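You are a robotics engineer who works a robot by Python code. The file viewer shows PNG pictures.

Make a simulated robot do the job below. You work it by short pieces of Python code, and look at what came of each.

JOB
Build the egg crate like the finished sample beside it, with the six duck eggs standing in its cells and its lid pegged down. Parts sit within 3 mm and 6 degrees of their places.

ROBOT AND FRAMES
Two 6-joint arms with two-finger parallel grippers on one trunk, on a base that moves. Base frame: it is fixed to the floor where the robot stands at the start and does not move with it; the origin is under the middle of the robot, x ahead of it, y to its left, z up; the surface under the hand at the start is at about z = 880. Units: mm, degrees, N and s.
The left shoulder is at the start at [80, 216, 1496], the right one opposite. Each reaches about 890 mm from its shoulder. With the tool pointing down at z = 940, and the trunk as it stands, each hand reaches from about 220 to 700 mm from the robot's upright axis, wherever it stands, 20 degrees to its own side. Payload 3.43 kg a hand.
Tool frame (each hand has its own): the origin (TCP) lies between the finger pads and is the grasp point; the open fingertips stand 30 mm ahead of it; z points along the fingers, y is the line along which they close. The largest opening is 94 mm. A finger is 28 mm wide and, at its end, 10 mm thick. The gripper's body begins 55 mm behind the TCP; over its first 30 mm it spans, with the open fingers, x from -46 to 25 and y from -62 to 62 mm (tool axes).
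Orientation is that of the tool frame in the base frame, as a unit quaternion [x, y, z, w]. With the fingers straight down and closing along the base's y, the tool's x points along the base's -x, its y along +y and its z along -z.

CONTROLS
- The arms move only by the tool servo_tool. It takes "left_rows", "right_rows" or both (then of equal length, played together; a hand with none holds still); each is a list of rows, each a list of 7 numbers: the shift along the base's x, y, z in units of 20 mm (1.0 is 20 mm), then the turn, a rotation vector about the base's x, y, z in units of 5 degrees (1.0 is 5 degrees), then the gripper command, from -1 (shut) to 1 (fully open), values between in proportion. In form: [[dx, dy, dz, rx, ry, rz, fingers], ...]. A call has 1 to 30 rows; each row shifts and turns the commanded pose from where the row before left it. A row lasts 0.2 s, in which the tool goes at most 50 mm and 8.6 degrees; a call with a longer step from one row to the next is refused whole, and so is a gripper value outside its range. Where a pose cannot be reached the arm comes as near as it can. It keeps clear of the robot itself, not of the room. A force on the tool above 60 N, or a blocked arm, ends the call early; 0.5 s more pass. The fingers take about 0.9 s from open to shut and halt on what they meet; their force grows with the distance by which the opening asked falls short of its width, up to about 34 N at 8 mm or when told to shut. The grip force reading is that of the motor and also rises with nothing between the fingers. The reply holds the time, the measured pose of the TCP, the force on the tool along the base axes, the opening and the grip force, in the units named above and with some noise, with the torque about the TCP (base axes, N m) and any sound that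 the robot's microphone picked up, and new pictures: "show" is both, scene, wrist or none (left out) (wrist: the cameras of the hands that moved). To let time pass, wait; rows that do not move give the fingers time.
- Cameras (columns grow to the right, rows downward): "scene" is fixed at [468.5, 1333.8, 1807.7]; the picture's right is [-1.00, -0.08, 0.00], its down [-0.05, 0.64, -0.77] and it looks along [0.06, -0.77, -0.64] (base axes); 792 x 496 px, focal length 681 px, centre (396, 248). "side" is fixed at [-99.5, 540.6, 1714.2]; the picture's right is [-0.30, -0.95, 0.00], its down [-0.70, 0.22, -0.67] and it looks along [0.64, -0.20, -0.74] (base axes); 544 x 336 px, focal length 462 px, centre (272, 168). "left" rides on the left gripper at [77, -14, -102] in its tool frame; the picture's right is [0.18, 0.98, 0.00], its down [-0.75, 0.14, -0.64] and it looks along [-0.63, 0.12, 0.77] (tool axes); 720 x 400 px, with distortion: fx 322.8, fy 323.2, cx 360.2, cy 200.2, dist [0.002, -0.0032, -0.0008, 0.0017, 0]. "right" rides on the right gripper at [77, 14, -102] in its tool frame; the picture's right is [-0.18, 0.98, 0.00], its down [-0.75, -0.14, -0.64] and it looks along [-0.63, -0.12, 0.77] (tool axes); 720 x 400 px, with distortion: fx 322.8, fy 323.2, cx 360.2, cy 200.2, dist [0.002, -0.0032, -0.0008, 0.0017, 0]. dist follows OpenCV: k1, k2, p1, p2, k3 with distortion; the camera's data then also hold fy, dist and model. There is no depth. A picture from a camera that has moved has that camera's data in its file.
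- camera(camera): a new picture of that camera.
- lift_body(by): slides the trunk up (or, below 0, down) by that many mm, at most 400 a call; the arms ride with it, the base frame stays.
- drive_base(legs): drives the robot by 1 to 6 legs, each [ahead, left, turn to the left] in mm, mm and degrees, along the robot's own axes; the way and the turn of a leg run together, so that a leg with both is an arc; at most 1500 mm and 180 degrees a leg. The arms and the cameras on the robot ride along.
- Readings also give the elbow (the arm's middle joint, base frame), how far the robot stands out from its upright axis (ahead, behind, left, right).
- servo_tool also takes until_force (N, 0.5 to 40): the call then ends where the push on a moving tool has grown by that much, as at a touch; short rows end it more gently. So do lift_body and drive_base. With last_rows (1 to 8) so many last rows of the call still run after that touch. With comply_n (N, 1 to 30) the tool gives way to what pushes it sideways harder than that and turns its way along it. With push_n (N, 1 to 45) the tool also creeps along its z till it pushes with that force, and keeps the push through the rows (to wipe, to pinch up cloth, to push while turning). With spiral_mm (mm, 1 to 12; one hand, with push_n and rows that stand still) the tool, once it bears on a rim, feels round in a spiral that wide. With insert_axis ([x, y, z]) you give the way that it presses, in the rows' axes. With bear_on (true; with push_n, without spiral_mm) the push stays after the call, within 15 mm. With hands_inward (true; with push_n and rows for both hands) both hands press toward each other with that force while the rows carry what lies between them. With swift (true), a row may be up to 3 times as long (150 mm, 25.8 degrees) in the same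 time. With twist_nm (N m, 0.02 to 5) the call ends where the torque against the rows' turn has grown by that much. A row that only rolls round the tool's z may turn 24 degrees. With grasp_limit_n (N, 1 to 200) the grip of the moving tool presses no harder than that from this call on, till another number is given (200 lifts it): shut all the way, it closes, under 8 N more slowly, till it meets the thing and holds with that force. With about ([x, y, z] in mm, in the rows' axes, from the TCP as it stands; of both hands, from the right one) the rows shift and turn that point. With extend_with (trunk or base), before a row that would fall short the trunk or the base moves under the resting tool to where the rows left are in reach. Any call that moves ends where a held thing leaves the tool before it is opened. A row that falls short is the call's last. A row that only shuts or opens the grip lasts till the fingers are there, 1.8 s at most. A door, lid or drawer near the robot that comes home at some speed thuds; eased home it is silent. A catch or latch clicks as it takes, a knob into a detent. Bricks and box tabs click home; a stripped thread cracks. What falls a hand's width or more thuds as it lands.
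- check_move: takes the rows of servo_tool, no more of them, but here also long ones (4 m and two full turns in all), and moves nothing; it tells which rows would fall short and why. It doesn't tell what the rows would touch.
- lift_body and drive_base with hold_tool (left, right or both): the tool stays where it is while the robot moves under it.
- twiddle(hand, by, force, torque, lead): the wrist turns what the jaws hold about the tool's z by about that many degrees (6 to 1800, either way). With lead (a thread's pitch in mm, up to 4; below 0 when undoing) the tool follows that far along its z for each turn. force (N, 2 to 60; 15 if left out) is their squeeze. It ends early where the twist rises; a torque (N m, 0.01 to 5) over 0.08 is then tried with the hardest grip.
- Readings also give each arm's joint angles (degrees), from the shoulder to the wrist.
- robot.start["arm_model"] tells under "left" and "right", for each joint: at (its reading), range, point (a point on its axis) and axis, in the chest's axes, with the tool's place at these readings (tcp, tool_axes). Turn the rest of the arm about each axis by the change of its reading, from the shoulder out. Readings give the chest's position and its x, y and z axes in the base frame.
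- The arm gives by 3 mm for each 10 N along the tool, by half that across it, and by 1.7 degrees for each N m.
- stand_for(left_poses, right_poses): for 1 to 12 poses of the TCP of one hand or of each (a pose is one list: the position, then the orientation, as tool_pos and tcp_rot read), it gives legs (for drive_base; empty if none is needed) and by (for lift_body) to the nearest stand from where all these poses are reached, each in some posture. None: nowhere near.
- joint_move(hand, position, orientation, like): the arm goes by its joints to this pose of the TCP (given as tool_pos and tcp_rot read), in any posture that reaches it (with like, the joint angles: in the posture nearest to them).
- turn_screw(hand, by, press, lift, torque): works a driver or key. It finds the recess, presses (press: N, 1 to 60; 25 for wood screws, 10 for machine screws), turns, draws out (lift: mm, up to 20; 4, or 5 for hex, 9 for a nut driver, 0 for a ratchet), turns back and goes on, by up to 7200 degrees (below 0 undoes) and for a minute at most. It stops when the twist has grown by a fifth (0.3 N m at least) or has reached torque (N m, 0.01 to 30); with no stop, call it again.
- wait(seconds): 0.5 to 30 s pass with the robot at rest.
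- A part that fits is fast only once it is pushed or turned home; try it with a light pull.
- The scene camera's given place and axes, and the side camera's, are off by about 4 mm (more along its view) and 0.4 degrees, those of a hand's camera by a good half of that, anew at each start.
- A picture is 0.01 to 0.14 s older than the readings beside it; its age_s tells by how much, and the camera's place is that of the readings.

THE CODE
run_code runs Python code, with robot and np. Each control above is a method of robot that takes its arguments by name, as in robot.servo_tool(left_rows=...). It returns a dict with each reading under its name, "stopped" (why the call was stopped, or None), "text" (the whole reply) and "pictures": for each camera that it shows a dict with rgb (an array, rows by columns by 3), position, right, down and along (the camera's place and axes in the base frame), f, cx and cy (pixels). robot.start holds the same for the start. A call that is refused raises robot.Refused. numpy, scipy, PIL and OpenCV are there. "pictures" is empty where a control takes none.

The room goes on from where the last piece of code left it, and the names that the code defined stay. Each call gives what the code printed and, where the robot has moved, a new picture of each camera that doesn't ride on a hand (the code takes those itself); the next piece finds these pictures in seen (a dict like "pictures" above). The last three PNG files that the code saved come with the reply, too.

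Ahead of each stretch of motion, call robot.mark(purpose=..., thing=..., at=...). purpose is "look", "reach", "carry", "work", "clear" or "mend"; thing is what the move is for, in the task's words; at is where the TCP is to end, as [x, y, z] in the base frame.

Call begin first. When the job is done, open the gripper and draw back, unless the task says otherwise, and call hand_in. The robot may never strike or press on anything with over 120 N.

Request:
begin()

```text
The code runs in /workdir/runs/start0.
t: 0.0
left_tool_pos: [208.7, 240.6, 999.9]
left_tcp_rot: [0.0, 1.0, 0.0, 0.001]
left_contact_force: [0.2, 0.2, -1.4]
left_ft_torque: [0.01, -0.02, 0.01]
left_opening: 93.9
left_grip_force: 0.0
left_joint angles: [11.7, -37.0, 0.0, 137.4, 0.0, -100.4, -11.7]
left_elbow: [-106.1, 177.2, 1186.0]
right_tool_pos: [522.9, 85.6, 1110.1]
right_tcp_rot: [0.0, 1.0, 0.0, 0.0]
right_contact_force: [0.1, 0.2, 0.3]
right_ft_torque: [0.03, -0.02, 0.03]
right_opening: 94.2
right_grip_force: 0.1
right_joint angles: [-34.2, 33.9, 0.0, 81.0, 0.0, -114.9, 34.2]
right_elbow: [274.6, -86.2, 1215.2]
trunk travel left (down, up): [-827.0, 13.0]
robot x, y, heading: [0.6, -1.9, -0.2]
stands out: [578.0, 332.0, 305.0, 313.0]
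chest position: [0.4, 0.4, 1494.9]
chest axes: [[1.0, 0.0, -0.0001], [0.0, 1.0, -0.0001], [0.0001, 0.0001, 1.0]]
at 0 s; pictures: scene, side
```

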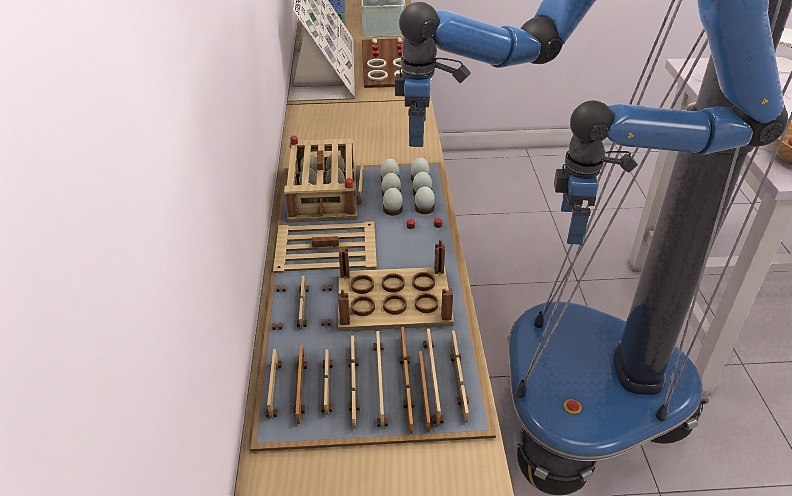

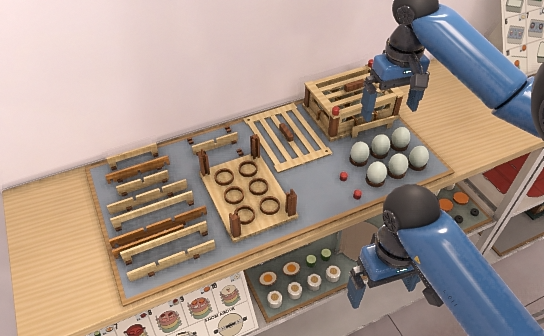

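```python
from PIL import Image
import cv2, json
print({k:(v if k not in('pictures','text') else None) for k,v in robot.start.items()})
P={}
for c in ['scene','side','left','right']:
    r=robot.camera(camera=c)
    p=r['pictures'][c]; P[c]=p
    print(c,{k:v for k,v in p.items() if k!='rgb'})
def up(img,box,s,name):
    x0,y0,x1,y1=box
    im=cv2.resize(img[y0:y1,x0:x1],None,fx=s,fy=s,interpolation=cv2.INTER_CUBIC)
    Image.fromarray(im).save(name)
up(P['scene']['rgb'],(240,120,510,460),4,'a.png')
up(P['side']['rgb'],(70,50,470,320),4,'b.png')
Image.fromarray(np.vstack([P['left']['rgb'],P['right']['rgb']])).save('c.png')
```

```text
{'stopped': None, 'text': None, 't': 0.0, 'left_tool_pos': [208.7, 240.6, 999.9], 'left_tcp_rot': [0.0, 1.0, 0.0, 0.001], 'left_contact_force': [0.2, 0.2, -1.4], 'left_ft_torque': [0.01, -0.02, 0.01], 'left_opening': 93.9, 'left_grip_force': 0.0, 'left_joint angles': [11.7, -37.0, 0.0, 137.4, 0.0, -100.4, -11.7], 'left_elbow': [-106.1, 177.2, 1186.0], 'right_tool_pos': [522.9, 85.6, 1110.1], 'right_tcp_rot': [0.0, 1.0, 0.0, 0.0], 'right_contact_force': [0.1, 0.2, 0.3], 'right_ft_torque': [0.03, -0.02, 0.03], 'right_opening': 94.2, 'right_grip_force': 0.1, 'right_joint angles': [-34.2, 33.9, 0.0, 81.0, 0.0, -114.9, 34.2], 'right_elbow': [274.6, -86.2, 1215.2], 'trunk travel left (down, up)': [-827.0, 13.0], 'robot x, y, heading': [0.6, -1.9, -0.2], 'stands out': [578.0, 332.0, 305.0, 313.0], 'chest position': [0.4, 0.4, 1494.9], 'chest axes': [[1.0, 0.0, -0.0001], [0.0, 1.0, -0.0001], [0.0001, 0.0001, 1.0]], 'pictures': None, 'arm_model': {'left': {'at': [11.69, -37.02, 0.0, 137.44, 0.0, -100.41, -11.69], 'range': [[-107.0, 107.0], [-66.0, 124.0], [0.0, 0.0], [2.0, 147.0], [-164.0, 164.0], [-115.0, 115.0], [-172.0, 172.0]], 'point': [[79.8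, 215.5, 102.1], [79.8, 215.5, 0.2], [15.7, 202.3, -86.6], [-104.9, 177.3, -311.5], [-0.5, 198.9, -329.5], [207.5, 242.0, -290.4], [207.5, 242.0, -360.4]], 'axis': [[-0.0001, -0.0001, 1.0], [0.2027, -0.9792, 0.0], [0.0, 0.0, 0.0], [0.2027, -0.9792, 0.0], [-0.9631, -0.1993, -0.181], [0.2027, -0.9792, 0.0], [-0.0004, -0.0001, 1.0]], 'slides': [False, False, False, False, False, False, False], 'tcp': [207.6, 242.0, -495.4], 'tool_axes': [[-1.0, -0.0001, -0.0004], [-0.0001, 1.0, 0.0001], [0.0004, 0.0001, -1.0]]}, 'right': {'at': [-34.22, 33.94, 0.0, 80.97, -0.01, -114.91, 34.22], 'range': [[-107.0, 107.0], [-66.0, 124.0], [0.0, 0.0], [2.0, 147.0], [-164.0, 164.0], [-115.0, 115.0], [-172.0, 172.0]], 'point': [[79.8, -215.7, 102.1], [79.8, -215.7, 0.2], [130.0, -181.6, -90.0], [272.6, -84.7, -279.8], [361.7, -24.1, -270.5], [523.6, 86.1, -179.5], [523.6, 86.1, -249.5]], 'axis': [[0.0001, 0.0001, -1.0], [0.5623, -0.8269, 0.0], [0.0, 0.0, 0.0], [0.5623, -0.8269, 0.0], [0.7499, 0.5099, 0.4214], [0.5623, -0.827, 0.0001], [0.0002, 0.0, -1.0]], 'slides': [False, False, False, False, False, False, False], 'tcp': [523.7, 86.1, -384.5], 'tool_axes': [[-1.0, 0.0001, -0.0002], [0.0001, 1.0, 0.0], [0.0002, 0.0, -1.0]]}}}
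scene {'position': array([ 468.5, 1333.8, 1807.7]), 'right': array([-0.997, -0.078,  0.   ]), 'down': array([-0.0499,  0.6377, -0.7687]), 'along': array([ 0.06  , -0.7663, -0.6397]), 'f': 681.4, 'cx': 396.0, 'cy': 248.0, 'age_s': 0.088}
side {'position': array([ -99.5,  540.6, 1714.2]), 'right': array([-0.3022, -0.9532,  0.    ]), 'down': array([-0.7047,  0.2234, -0.6735]), 'along': array([ 0.642 , -0.2035, -0.7392]), 'f': 461.6, 'cx': 272.0, 'cy': 168.0, 'age_s': 0.083}
left {'position': array([ 130.3,  227.5, 1101.7]), 'right': array([-1.852e-01,  9.827e-01, -9.000e-04]), 'down': array([0.7533, 0.1427, 0.6421]), 'along': array([ 0.6311,  0.1183, -0.7666]), 'f': 322.8, 'cx': 360.2, 'cy': 200.2, 'fy': 323.2, 'dist': array([ 0.002 , -0.0032, -0.0008,  0.0017,  0.    ]), 'model': 'radial', 'age_s': 0.083}
right {'position': array([ 447.9,  100.6, 1212.8]), 'right': array([1.832e-01, 9.831e-01, 4.000e-04]), 'down': array([ 0.7534, -0.1406,  0.6423]), 'along': array([ 0.6315, -0.1173, -0.7664]), 'f': 322.8, 'cx': 360.2, 'cy': 200.2, 'fy': 323.2, 'dist': array([ 0.002 , -0.0032, -0.0008,  0.0017,  0.    ]), 'model': 'radial', 'age_s': 0.099}
at 0 s; pictures: a.png, b.png, c.png
```

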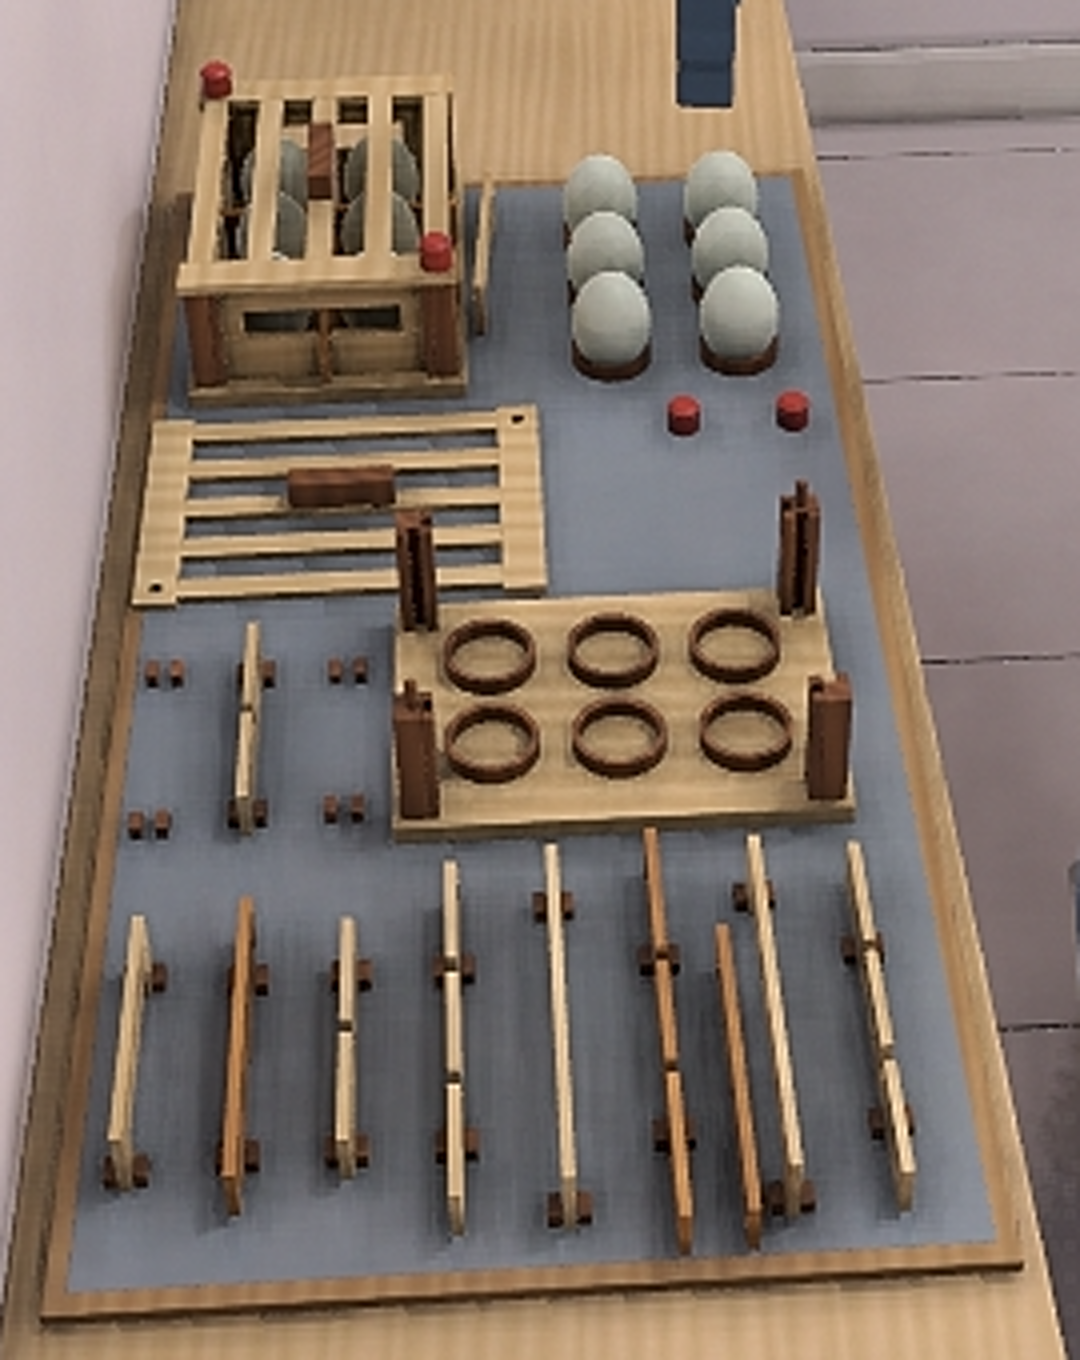

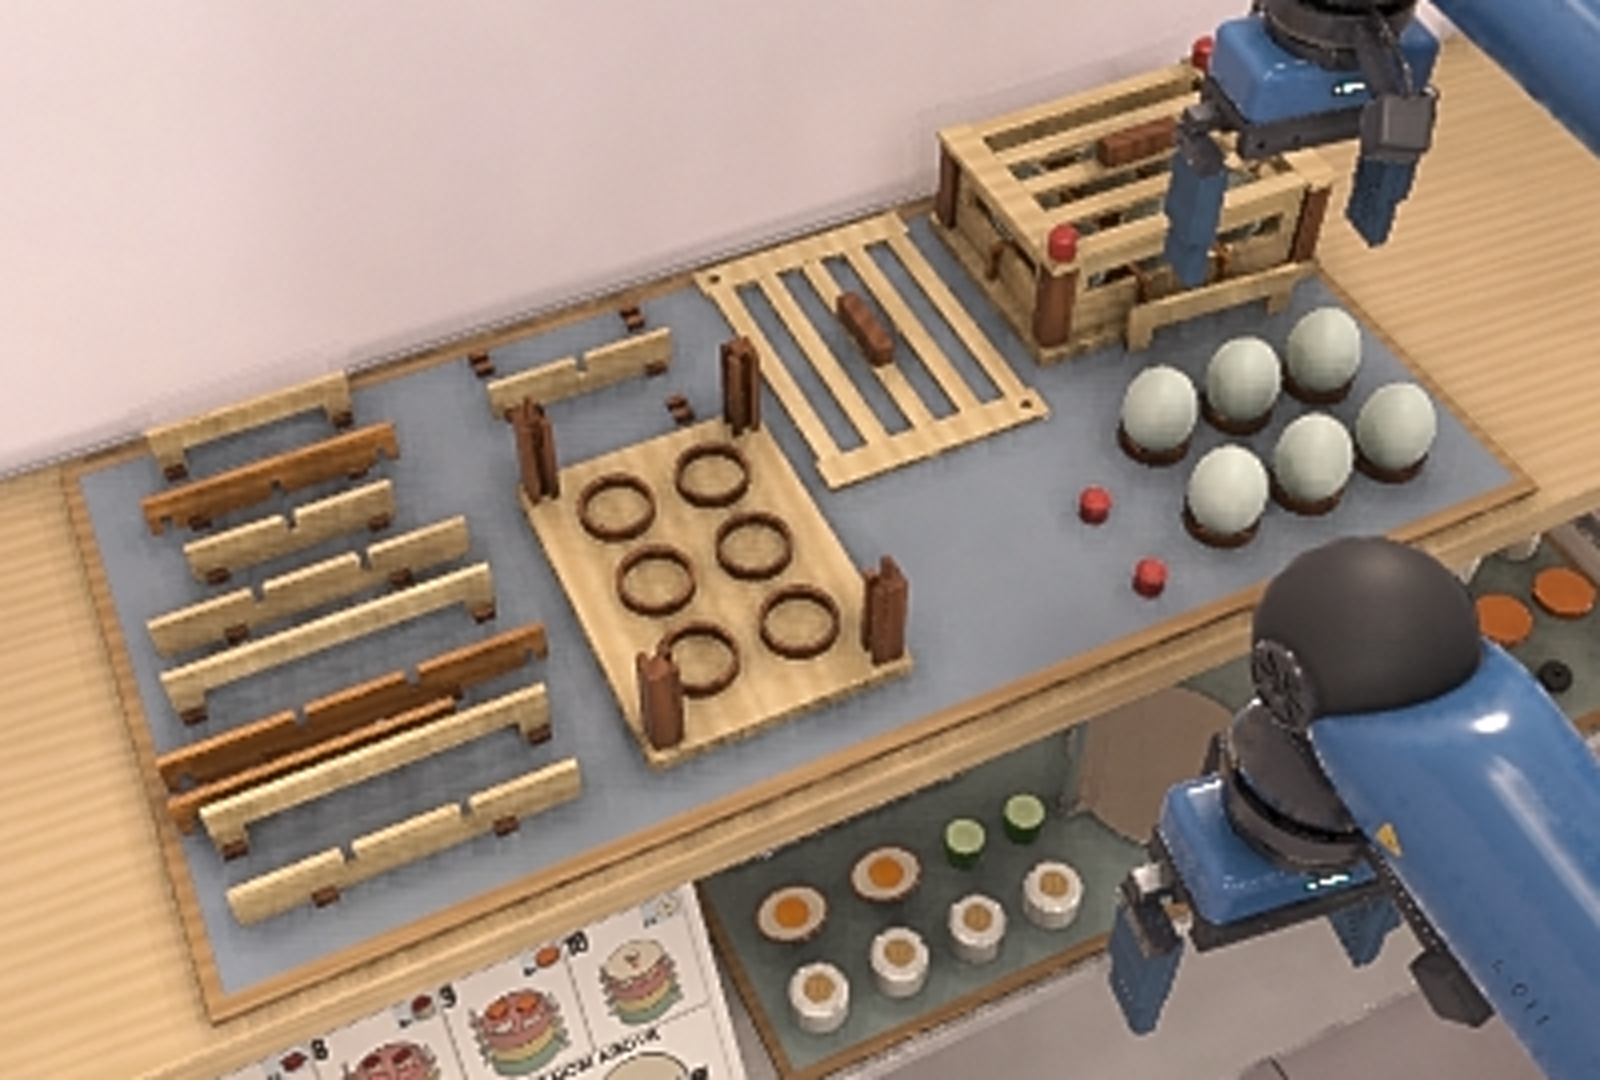

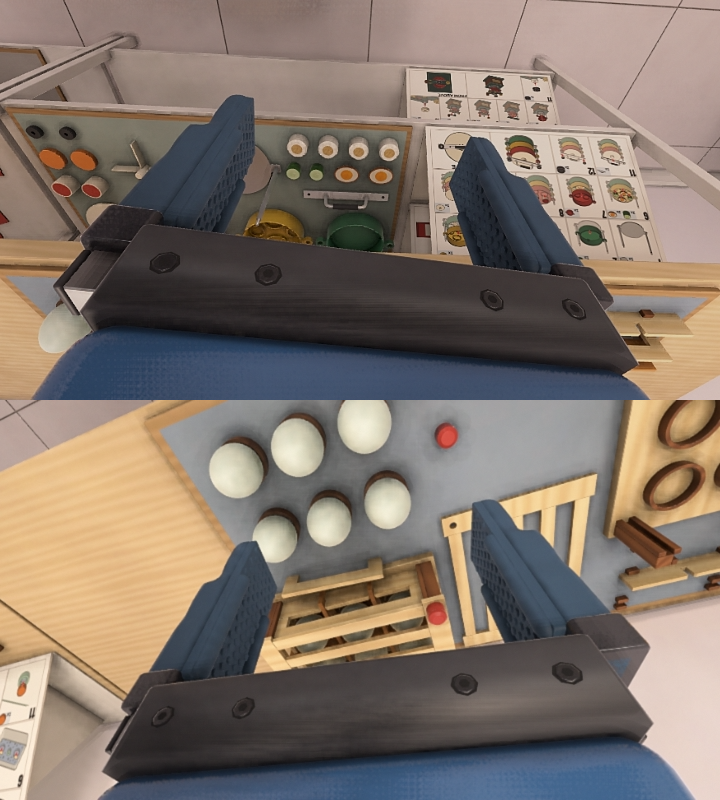

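```python
def avg(c,n=8):
    ps=[robot.camera(camera=c)['pictures'][c] for i in range(n)]
    p=dict(ps[-1]); p['rgb']=np.mean([q['rgb'].astype(float) for q in ps],0).round().astype(np.uint8)
    return p
S0=avg('scene'); D0=avg('side'); R0=avg('right')
def up(img,box,s,name=None,grid=0,gam=1.0):
    x0,y0,x1,y1=box
    im=cv2.resize(img[y0:y1,x0:x1],None,fx=s,fy=s,interpolation=cv2.INTER_LANCZOS4)
    if gam!=1: im=(255*(im/255.)**gam).astype(np.uint8)
    im=np.ascontiguousarray(im)
    if grid:
        for x in range((x0//grid+1)*grid,x1,grid):
            X=int((x-x0+0.5)*s); cv2.line(im,(X,0),(X,8),(255,255,0),1); cv2.putText(im,str(x),(X-12,20),0,0.4,(255,255,0),1)
        for y in range((y0//grid+1)*grid,y1,grid):
            Y=int((y-y0+0.5)*s); cv2.line(im,(0,Y),(8,Y),(255,255,0),1); cv2.putText(im,str(y),(10,Y+4),0,0.4,(255,255,0),1)
    if name: Image.fromarray(im).save(name)
    return im
up(S0['rgb'],(275,125,395,230),10,'a.png',10,0.8)
up(D0['rgb'],(295,55,425,160),10,'b.png',10,0.8)
up(R0['rgb'],(240,120,500,290),5,'c.png',20,0.8)
```

```text
at 0 s; pictures: a.png, b.png, c.png
```

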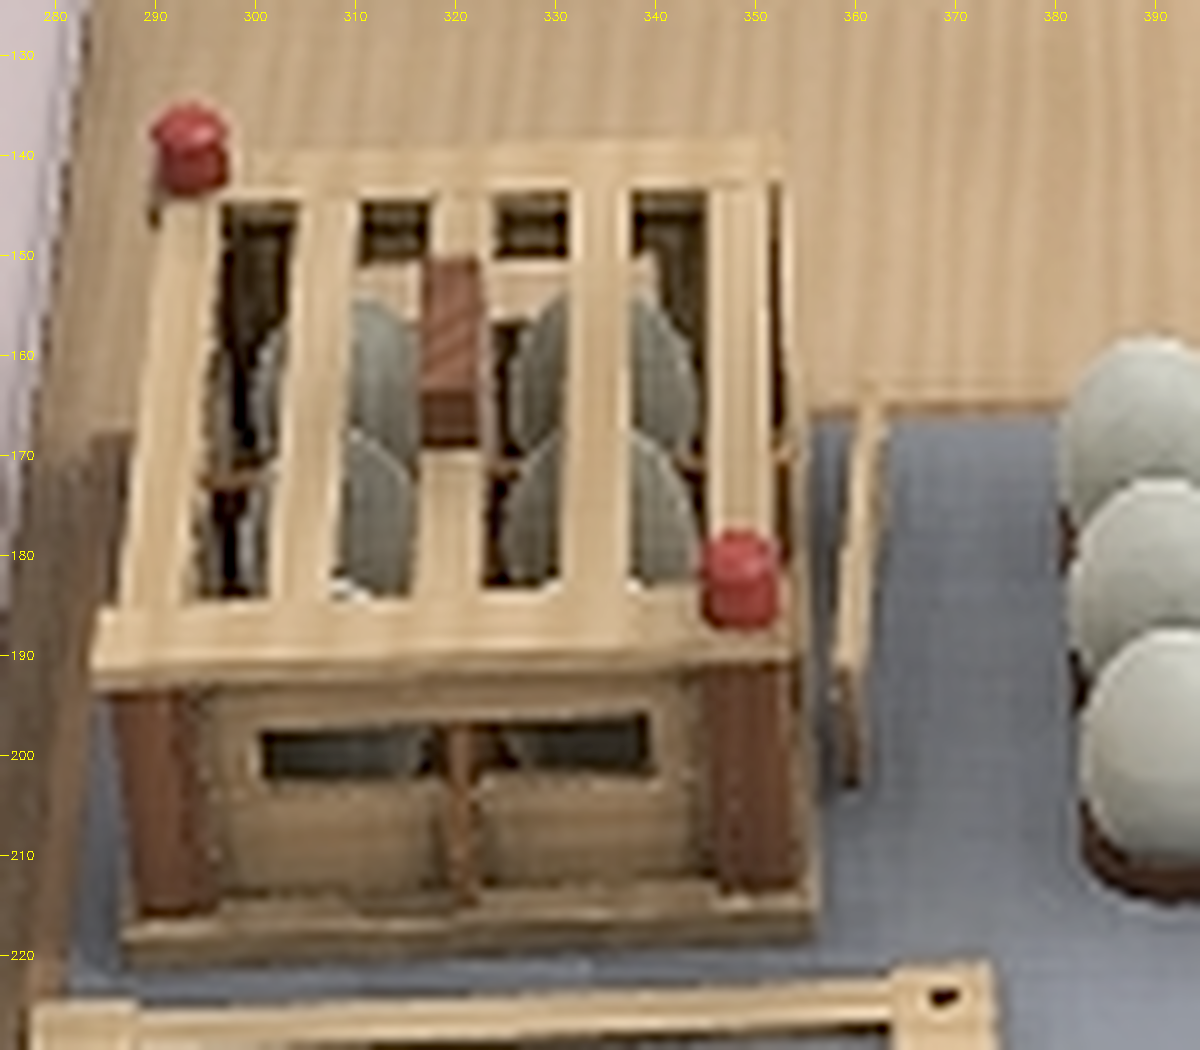

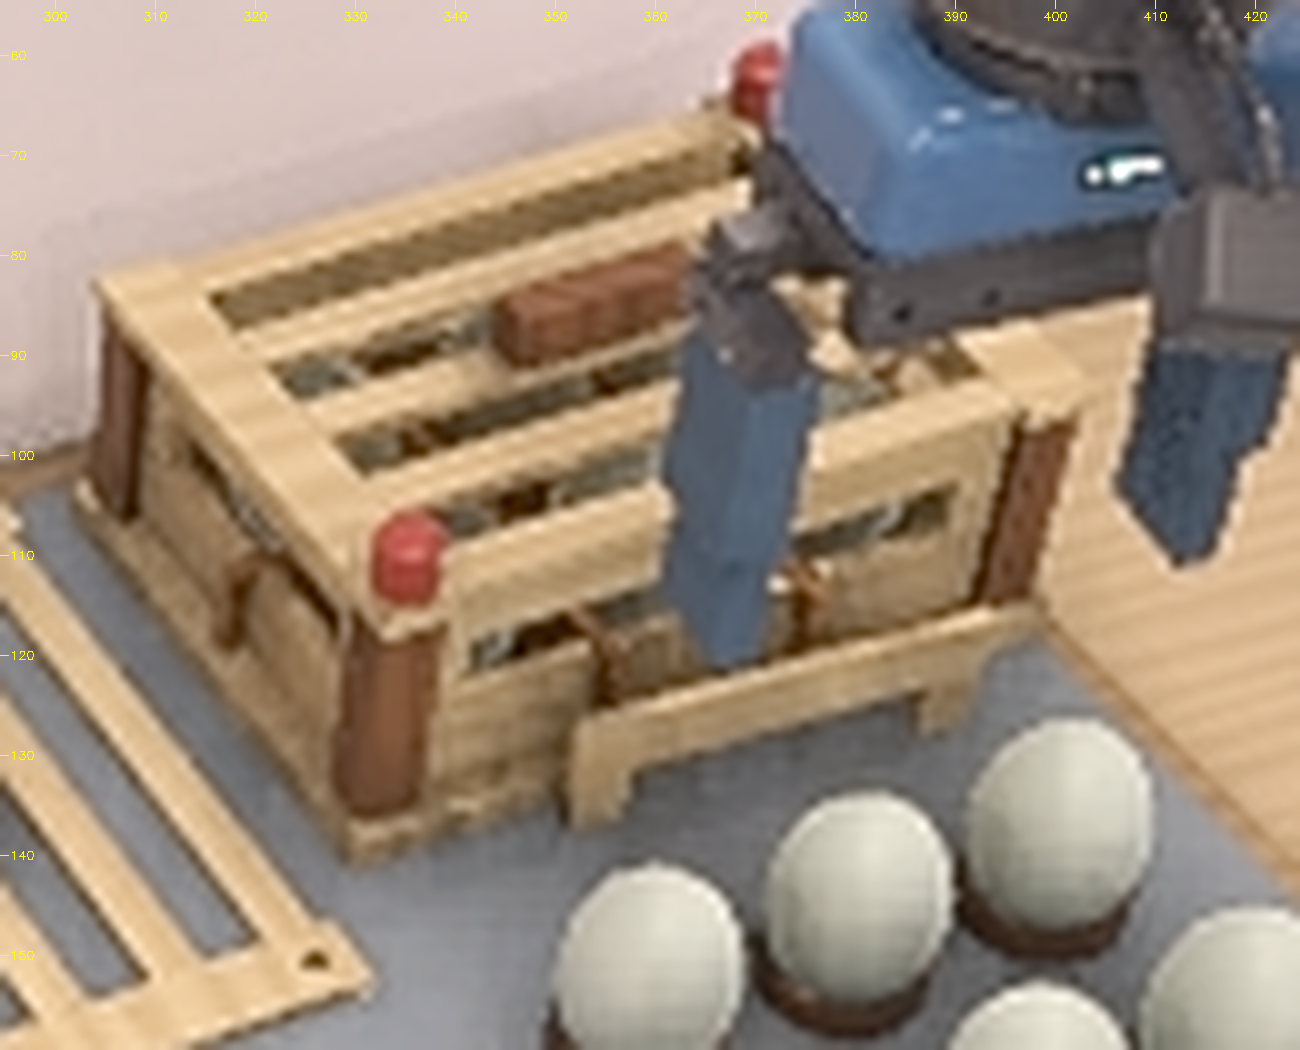

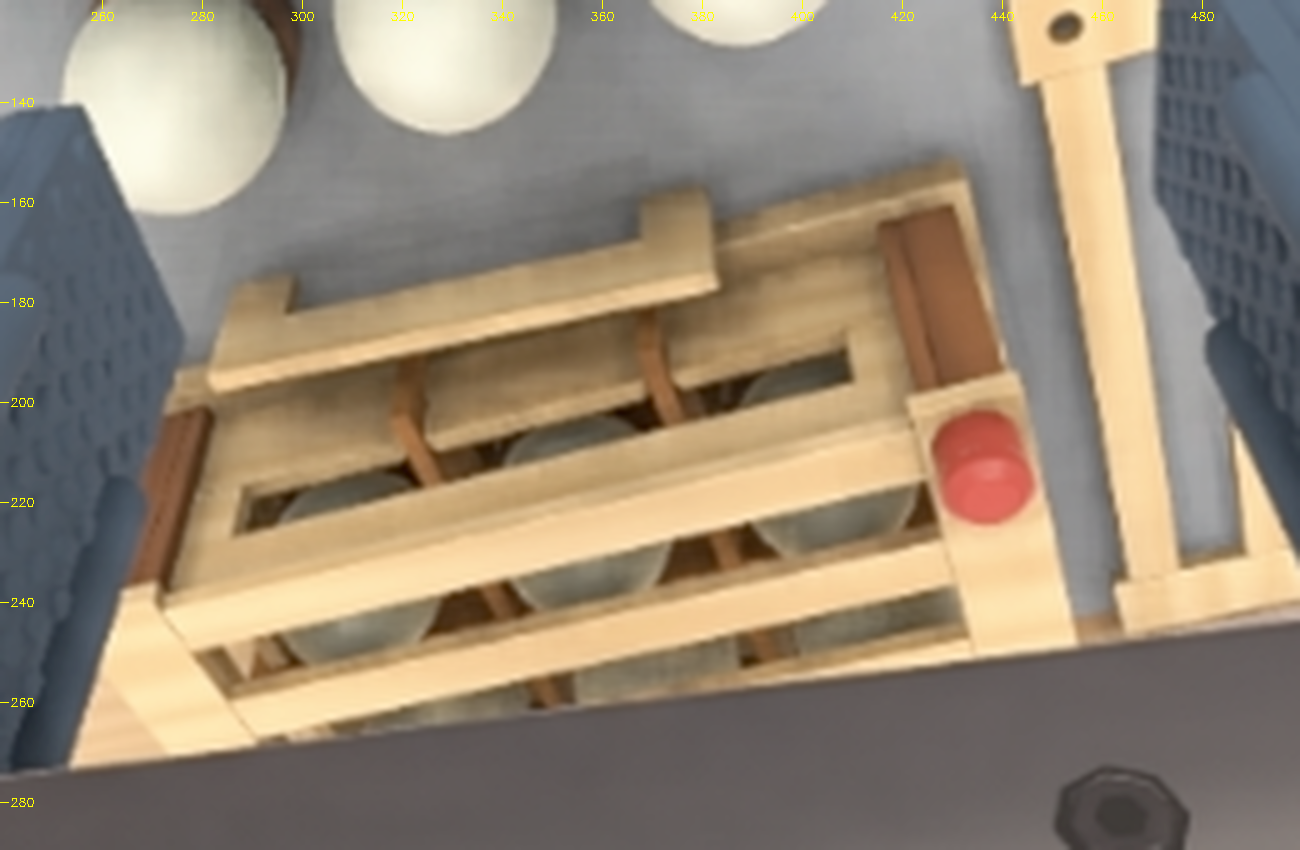

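```python
up(S0['rgb'],(325,230,465,340),9,'a.png',10,0.8)
up(D0['rgb'],(85,130,235,295),8,'b.png',10,0.8)
up(D0['rgb'],(175,95,335,250),8,'c.png',10,0.8)
```

```text
at 0 s; pictures: a.png, b.png, c.png
```

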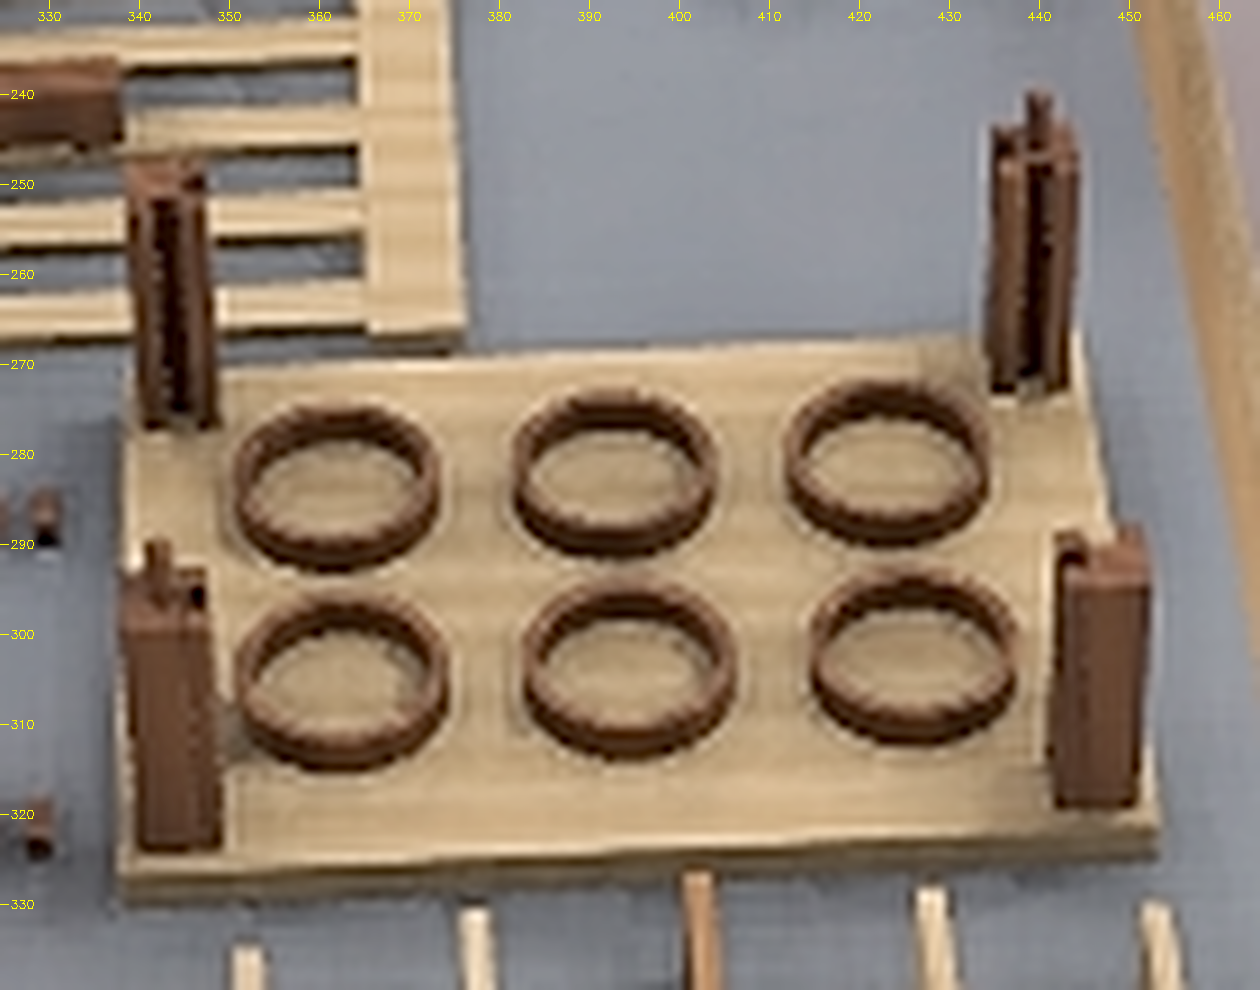

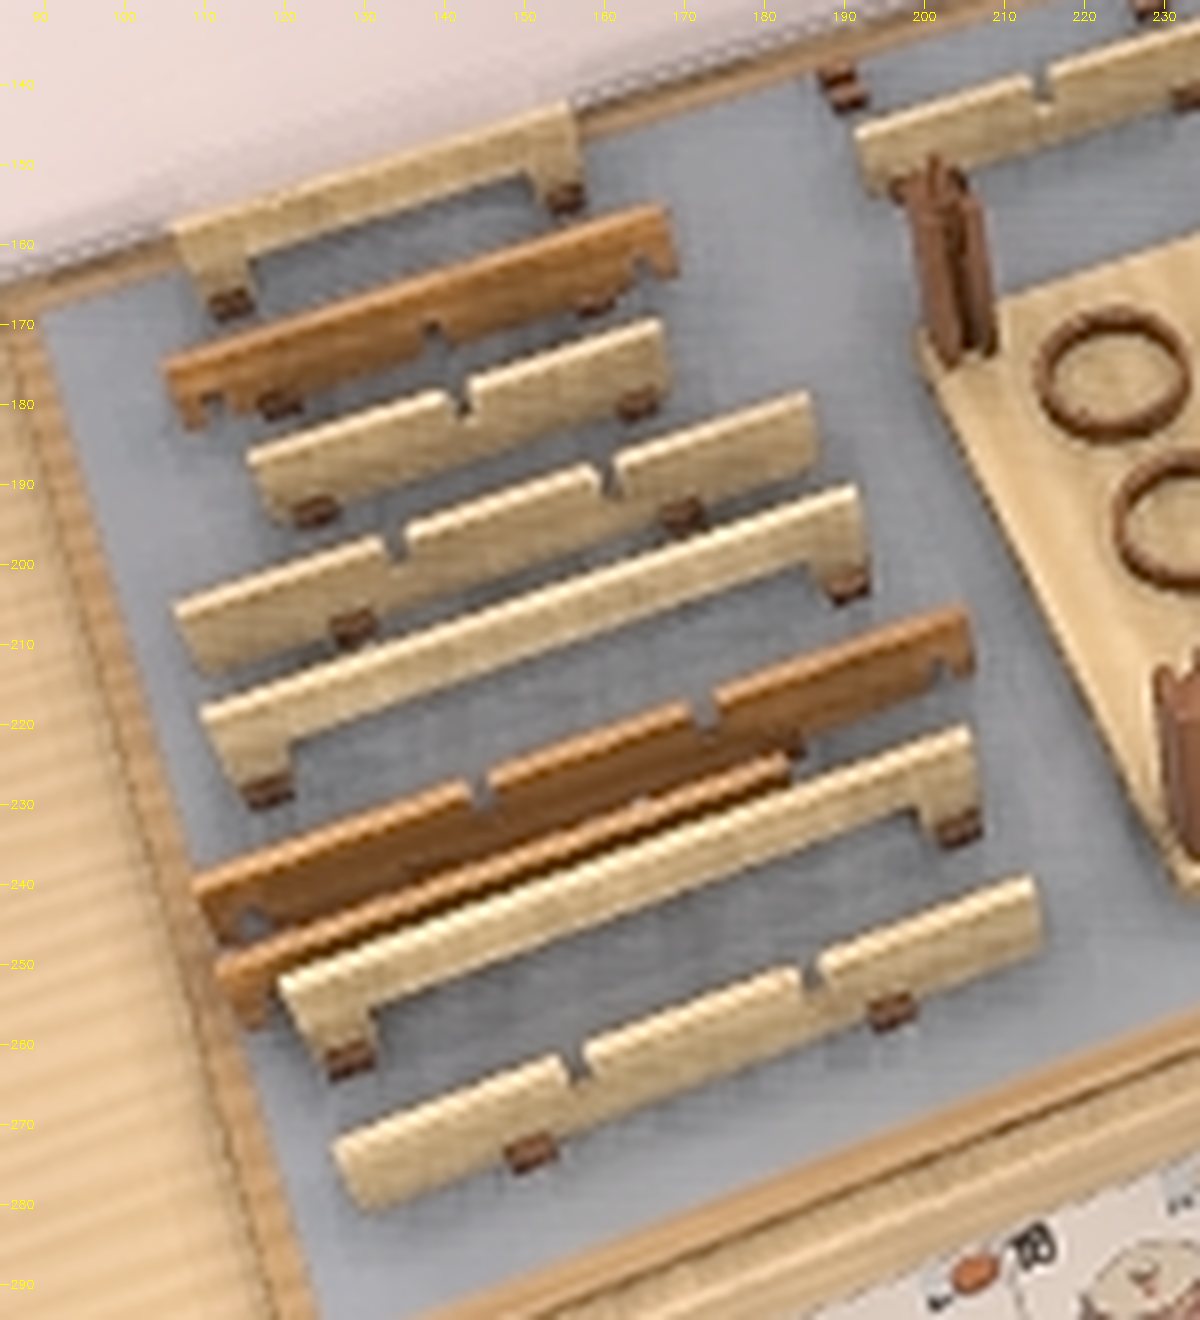

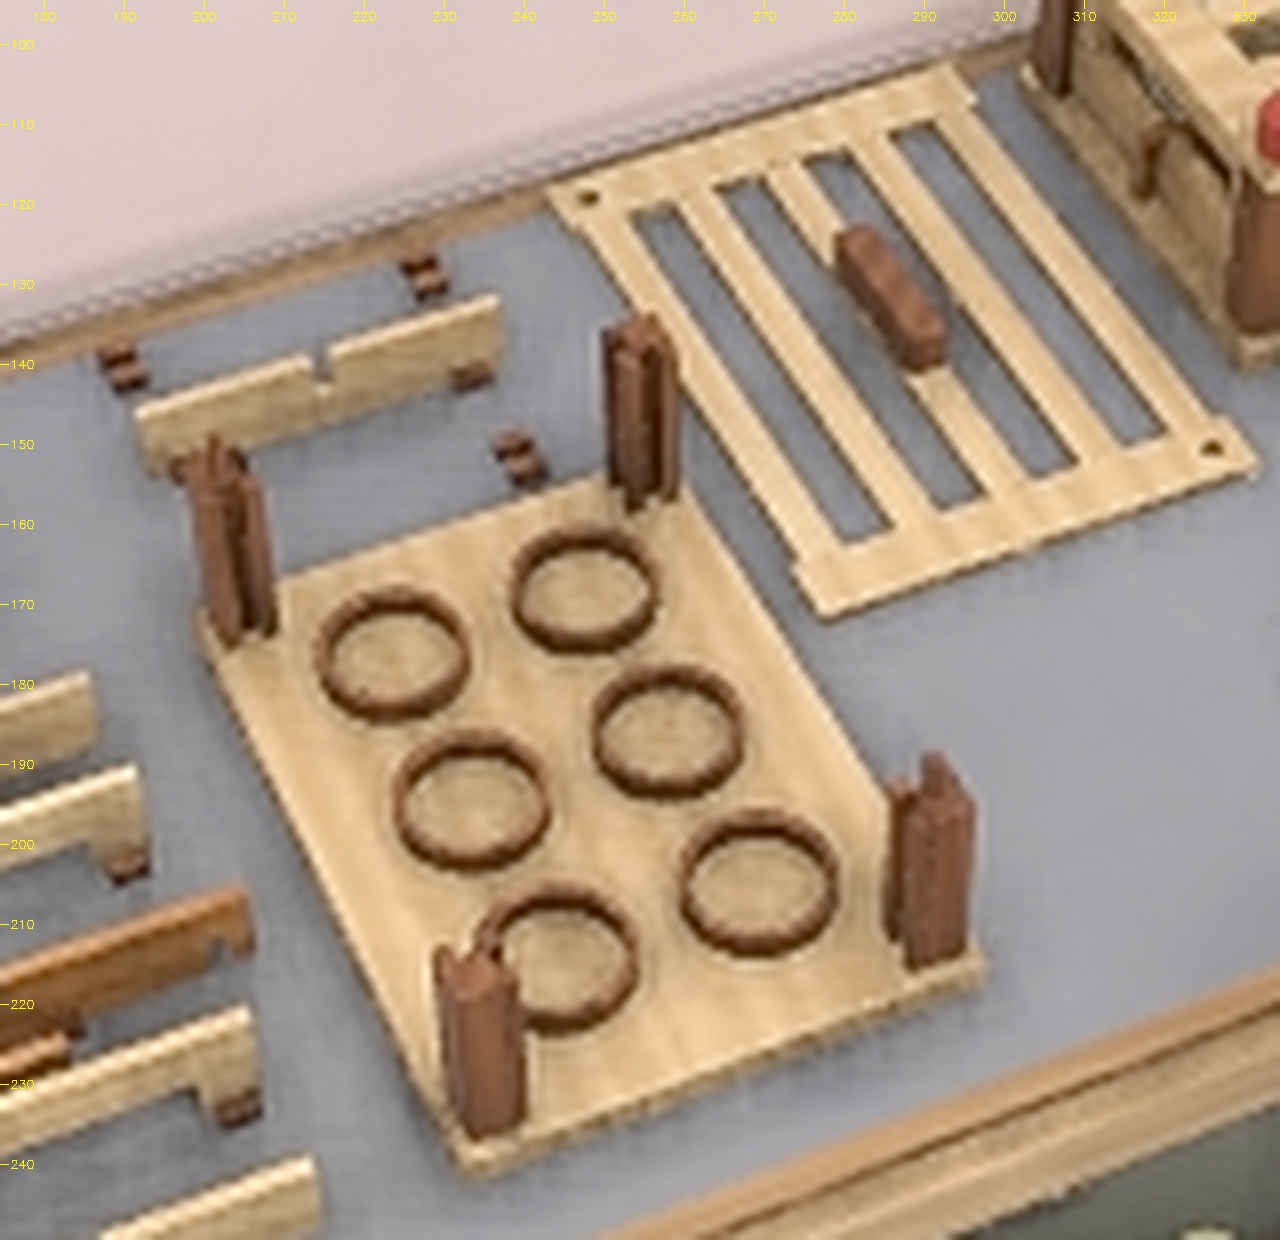

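```python
from scipy.spatial.transform import Rotation as Rot
from scipy.optimize import least_squares
np.set_printoptions(precision=1,suppress=True,linewidth=160)
def axes(p):
    M=np.array([p['right'],p['down'],p['along']],float)
    U,_,Vt=np.linalg.svd(M); return U@Vt
def Kof(p): return np.array([[p['f'],0,p['cx']],[0,p.get('fy',p['f']),p['cy']],[0,0,1.]])
def ray(p,u,v):
    if 'dist' in p:
        x,y=cv2.undistortPoints(np.array([[[u,v]]],float),Kof(p),np.array(p['dist'],float))[0,0]
    else: x,y=(u-p['cx'])/p['f'],(v-p['cy'])/p['f']
    d=np.array([x,y,1.])@axes(p); return np.array(p['position'],float),d/np.linalg.norm(d)
def proj(p,X):
    X=np.atleast_2d(np.array(X,float)); c=(X-np.array(p['position']))@axes(p).T
    x=c[:,0]/c[:,2]; y=c[:,1]/c[:,2]
    if 'dist' in p:
        k1,k2,p1,p2,k3=p['dist']; r2=x*x+y*y; g=1+k1*r2+k2*r2*r2
        x,y=x*g+2*p1*x*y+p2*(r2+2*x*x), y*g+p1*(r2+2*y*y)+2*p2*x*y
    return np.stack([p['f']*x+p['cx'],p.get('fy',p['f'])*y+p['cy']],1)
def onz(p,u,v,z):
    o,d=ray(p,u,v); return o+d*(z-o[2])/d[2]
def tri(*obs):
    A=np.zeros((3,3));b=np.zeros(3);rs=[]
    for p,u,v in obs:
        o,d=ray(p,u,v);M=np.eye(3)-np.outer(d,d);A+=M;b+=M@o;rs.append((o,M))
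    X=np.linalg.solve(A,b); return X,max(np.linalg.norm(M@(X-o)) for o,M in rs)
sa=lambda X,Y:(S0,325+X/9,230+Y/9)
dc=lambda X,Y:(D0,175+X/8,95+Y/8)
db=lambda X,Y:(D0,85+X/8,130+Y/8)
s1=lambda X,Y:(S0,240+X/4,120+Y/4)
d1=lambda X,Y:(D0,70+X/4,50+Y/4)
for n,a,b in [('ring far -y',sa(337,478),dc(585,586)),('ring mid -y',sa(615,465),dc(668,728)),('ring near -y',sa(888,455),dc(759,878)),
 ('ring far +y',sa(343,676),dc(392,650)),('ring mid +y',sa(629,662),dc(472,795)),('ring near +y',sa(914,648),dc(556,955)),
 ('pin near -y top',sa(1039,95),dc(934,758)),('pin far +y top',sa(158,543),dc(214,438)),
 ('base corner near +y top',sa(1158,828),dc(470,1165)),('base corner far +y top',sa(117,875),dc(195,625)),('base corner near -y top',sa(1080,330),dc(985,960)),
 ('lid hole near',s1(517,418),dc(1212,447)),('lid hole far',s1(155,587),dc(587,198)),
 ('cap1 top',s1(683,405),d1(1095,497)),('cap2 top',s1(792,401),d1(1150,569)),
 ('sample cap near',s1(436,243),d1(1062,236)),('sample cap far',s1(216,71),d1(1205,47)),
 ('egg a',s1(611,318),d1(1158,408)),('egg b',s1(739,312),d1(1227,490)),
 ('mat near +y',s1(997,1240),d1(222,992)),('mat far +y',s1(66,1291),d1(78,480)),
 ('p1 +y',s1(117,1140),db(176,230)),('p1 -y',s1(138,916),db(570,103)),
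 ('p2 +y',s1(230,1177),db(166,362)),('p2 -y',s1(247,898),db(664,207)),
 ('p3 +y',s1(345,1141),db(249,456)),('p3 -y',s1(347,920),db(659,320)),
 ('p4 +y',s1(455,1198),db(175,610)),('p4 -y',s1(450,862),db(808,395)),
 ('p5 +y',s1(569,1177),db(202,714)),('p5 -y',s1(550,845),db(856,488)),
 ('p6 +y',s1(686,1215),db(194,886)),('p6 -y',s1(650,829),db(966,608)),
 ('p7 +y',s1(754,1212),db(217,968)),('p7 -y',s1(722,925),db(786,760)),
 ('p8 +y',s1(796,1167),db(281,984)),('p8 -y',s1(753,836),db(968,731)),
 ('p9 +y',s1(908,1171),db(334,1146)),('p9 -y',s1(853,843),db(1032,880)),
 ('p10 +y',s1(243,797),dc(136,412)),('p10 -y',s1(253,623),dc(497,298)),
 ('p11 +y',(S0,275+848/10,125+665/10),(D0,295+575/10,55+718/10)),('p11 -y',(S0,275+875/10,125+390/10),(D0,295+990/10,55+608/10)),
 ]:
    X,e=tri(a,b); print(n,X,round(e,1))
```

```text
ring far -y [608.9 374.8 915.9] 0.9
ring mid -y [549.7 367.  916.3] 0.5
ring near -y [491.5 358.3 915.5] 0.6
ring far +y [600.9 434.7 916.3] 1.2
ring mid +y [542.3 426.  916.2] 1.1
ring near +y [483.1 417.8 915.9] 0.3
pin near -y top [462.9 320.1 986. ] 0.4
pin far +y top [630.4 472.3 986.7] 0.8
base corner near +y top [431.8 455.5 905.8] 0.7
base corner far +y top [640.4 485.  904.4] 0.5
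base corner near -y top [451.1 307.1 909.2] 0.6
lid hole near [618.1 172.8 902.3] 1.1
lid hole far [784.6 325.8 903.6] 1.5
cap1 top [528.1 166.9 911.4] 0.5
cap2 top [469.4 158.9 911.2] 0.2
sample cap near [662.7 139.9 991.9] 1.1
sample cap far [813.6 -27.3 991.3] 1.1
egg a [571.8 108.7 924.8] 0.4
egg b [500.9  97.9 924.3] 0.4
mat near +y [372.4 682.5 901. ] 0.4
mat far +y [733.2 732.4 898.7] 0.6
p1 +y [720.5 684.3 933.1] 1.9
p1 -y [737.8 567.8 933.3] 2.5
p2 +y [675.1 692.4 926. ] 2.6
p2 -y [694.9 547.5 925.2] 1.9
p3 +y [632.5 672.6 926.5] 2.2
p3 -y [650.1 556.1 925. ] 2.3
p4 +y [585.3 696.  925.4] 1.4
p4 -y [609.7 520.1 925.1] 1.5
p5 +y [540.9 689.8 934.4] 1.0
p5 -y [565.9 513.8 932.6] 1.2
p6 +y [494.7 697.5 925.3] 0.7
p6 -y [523.3 493.1 924.1] 0.9
p7 +y [468.6 693.9 925. ] 0.6
p7 -y [488.3 548.  924.9] 0.6
p8 +y [453.1 677.8 933.3] 0.7
p8 -y [477.3 501.5 932.2] 0.9
p9 +y [409.  670.9 926. ] 0.4
p9 -y [433.  495.3 924.6] 0.7
p10 +y [708.  487.5 925.5] 2.2
p10 -y [724.9 370.8 924.5] 2.0
p11 +y [647.3  94.6 934.1] 1.9
p11 -y [655.6 -24.8 930.5] 2.8
at 0 s; pictures: none, as the robot has not moved
```

```python
np.set_printoptions(precision=2,suppress=True,linewidth=160)
for i in range(5):
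    r=robot.camera(camera='right'); p=r['pictures']['right']
    print([ (k,v) for k,v in r.items() if k not in('pictures','text')], p['position'],p['along']*100)
print(r['text'])
L0=avg('left')
up(S0['rgb'],(440,260,792,496),4,'a.png',20,0.8)
up(D0['rgb'],(0,130,544,336),3,'b.png',20,0.8)
up(L0['rgb'],(0,0,720,400),2,'c.png',40,0.8)
```

```text
[('stopped', None), ('taken', '')] [ 447.9  100.6 1212.8] [ 63.15 -11.73 -76.64]
[('stopped', None), ('taken', '')] [ 447.9  100.6 1212.8] [ 63.15 -11.73 -76.64]
[('stopped', None), ('taken', '')] [ 447.9  100.6 1212.8] [ 63.15 -11.73 -76.64]
[('stopped', None), ('taken', '')] [ 447.9  100.6 1212.8] [ 63.15 -11.73 -76.64]
[('stopped', None), ('taken', '')] [ 447.9  100.6 1212.8] [ 63.15 -11.73 -76.64]
taken
at 0 s; pictures: a.png, b.png, c.png
```

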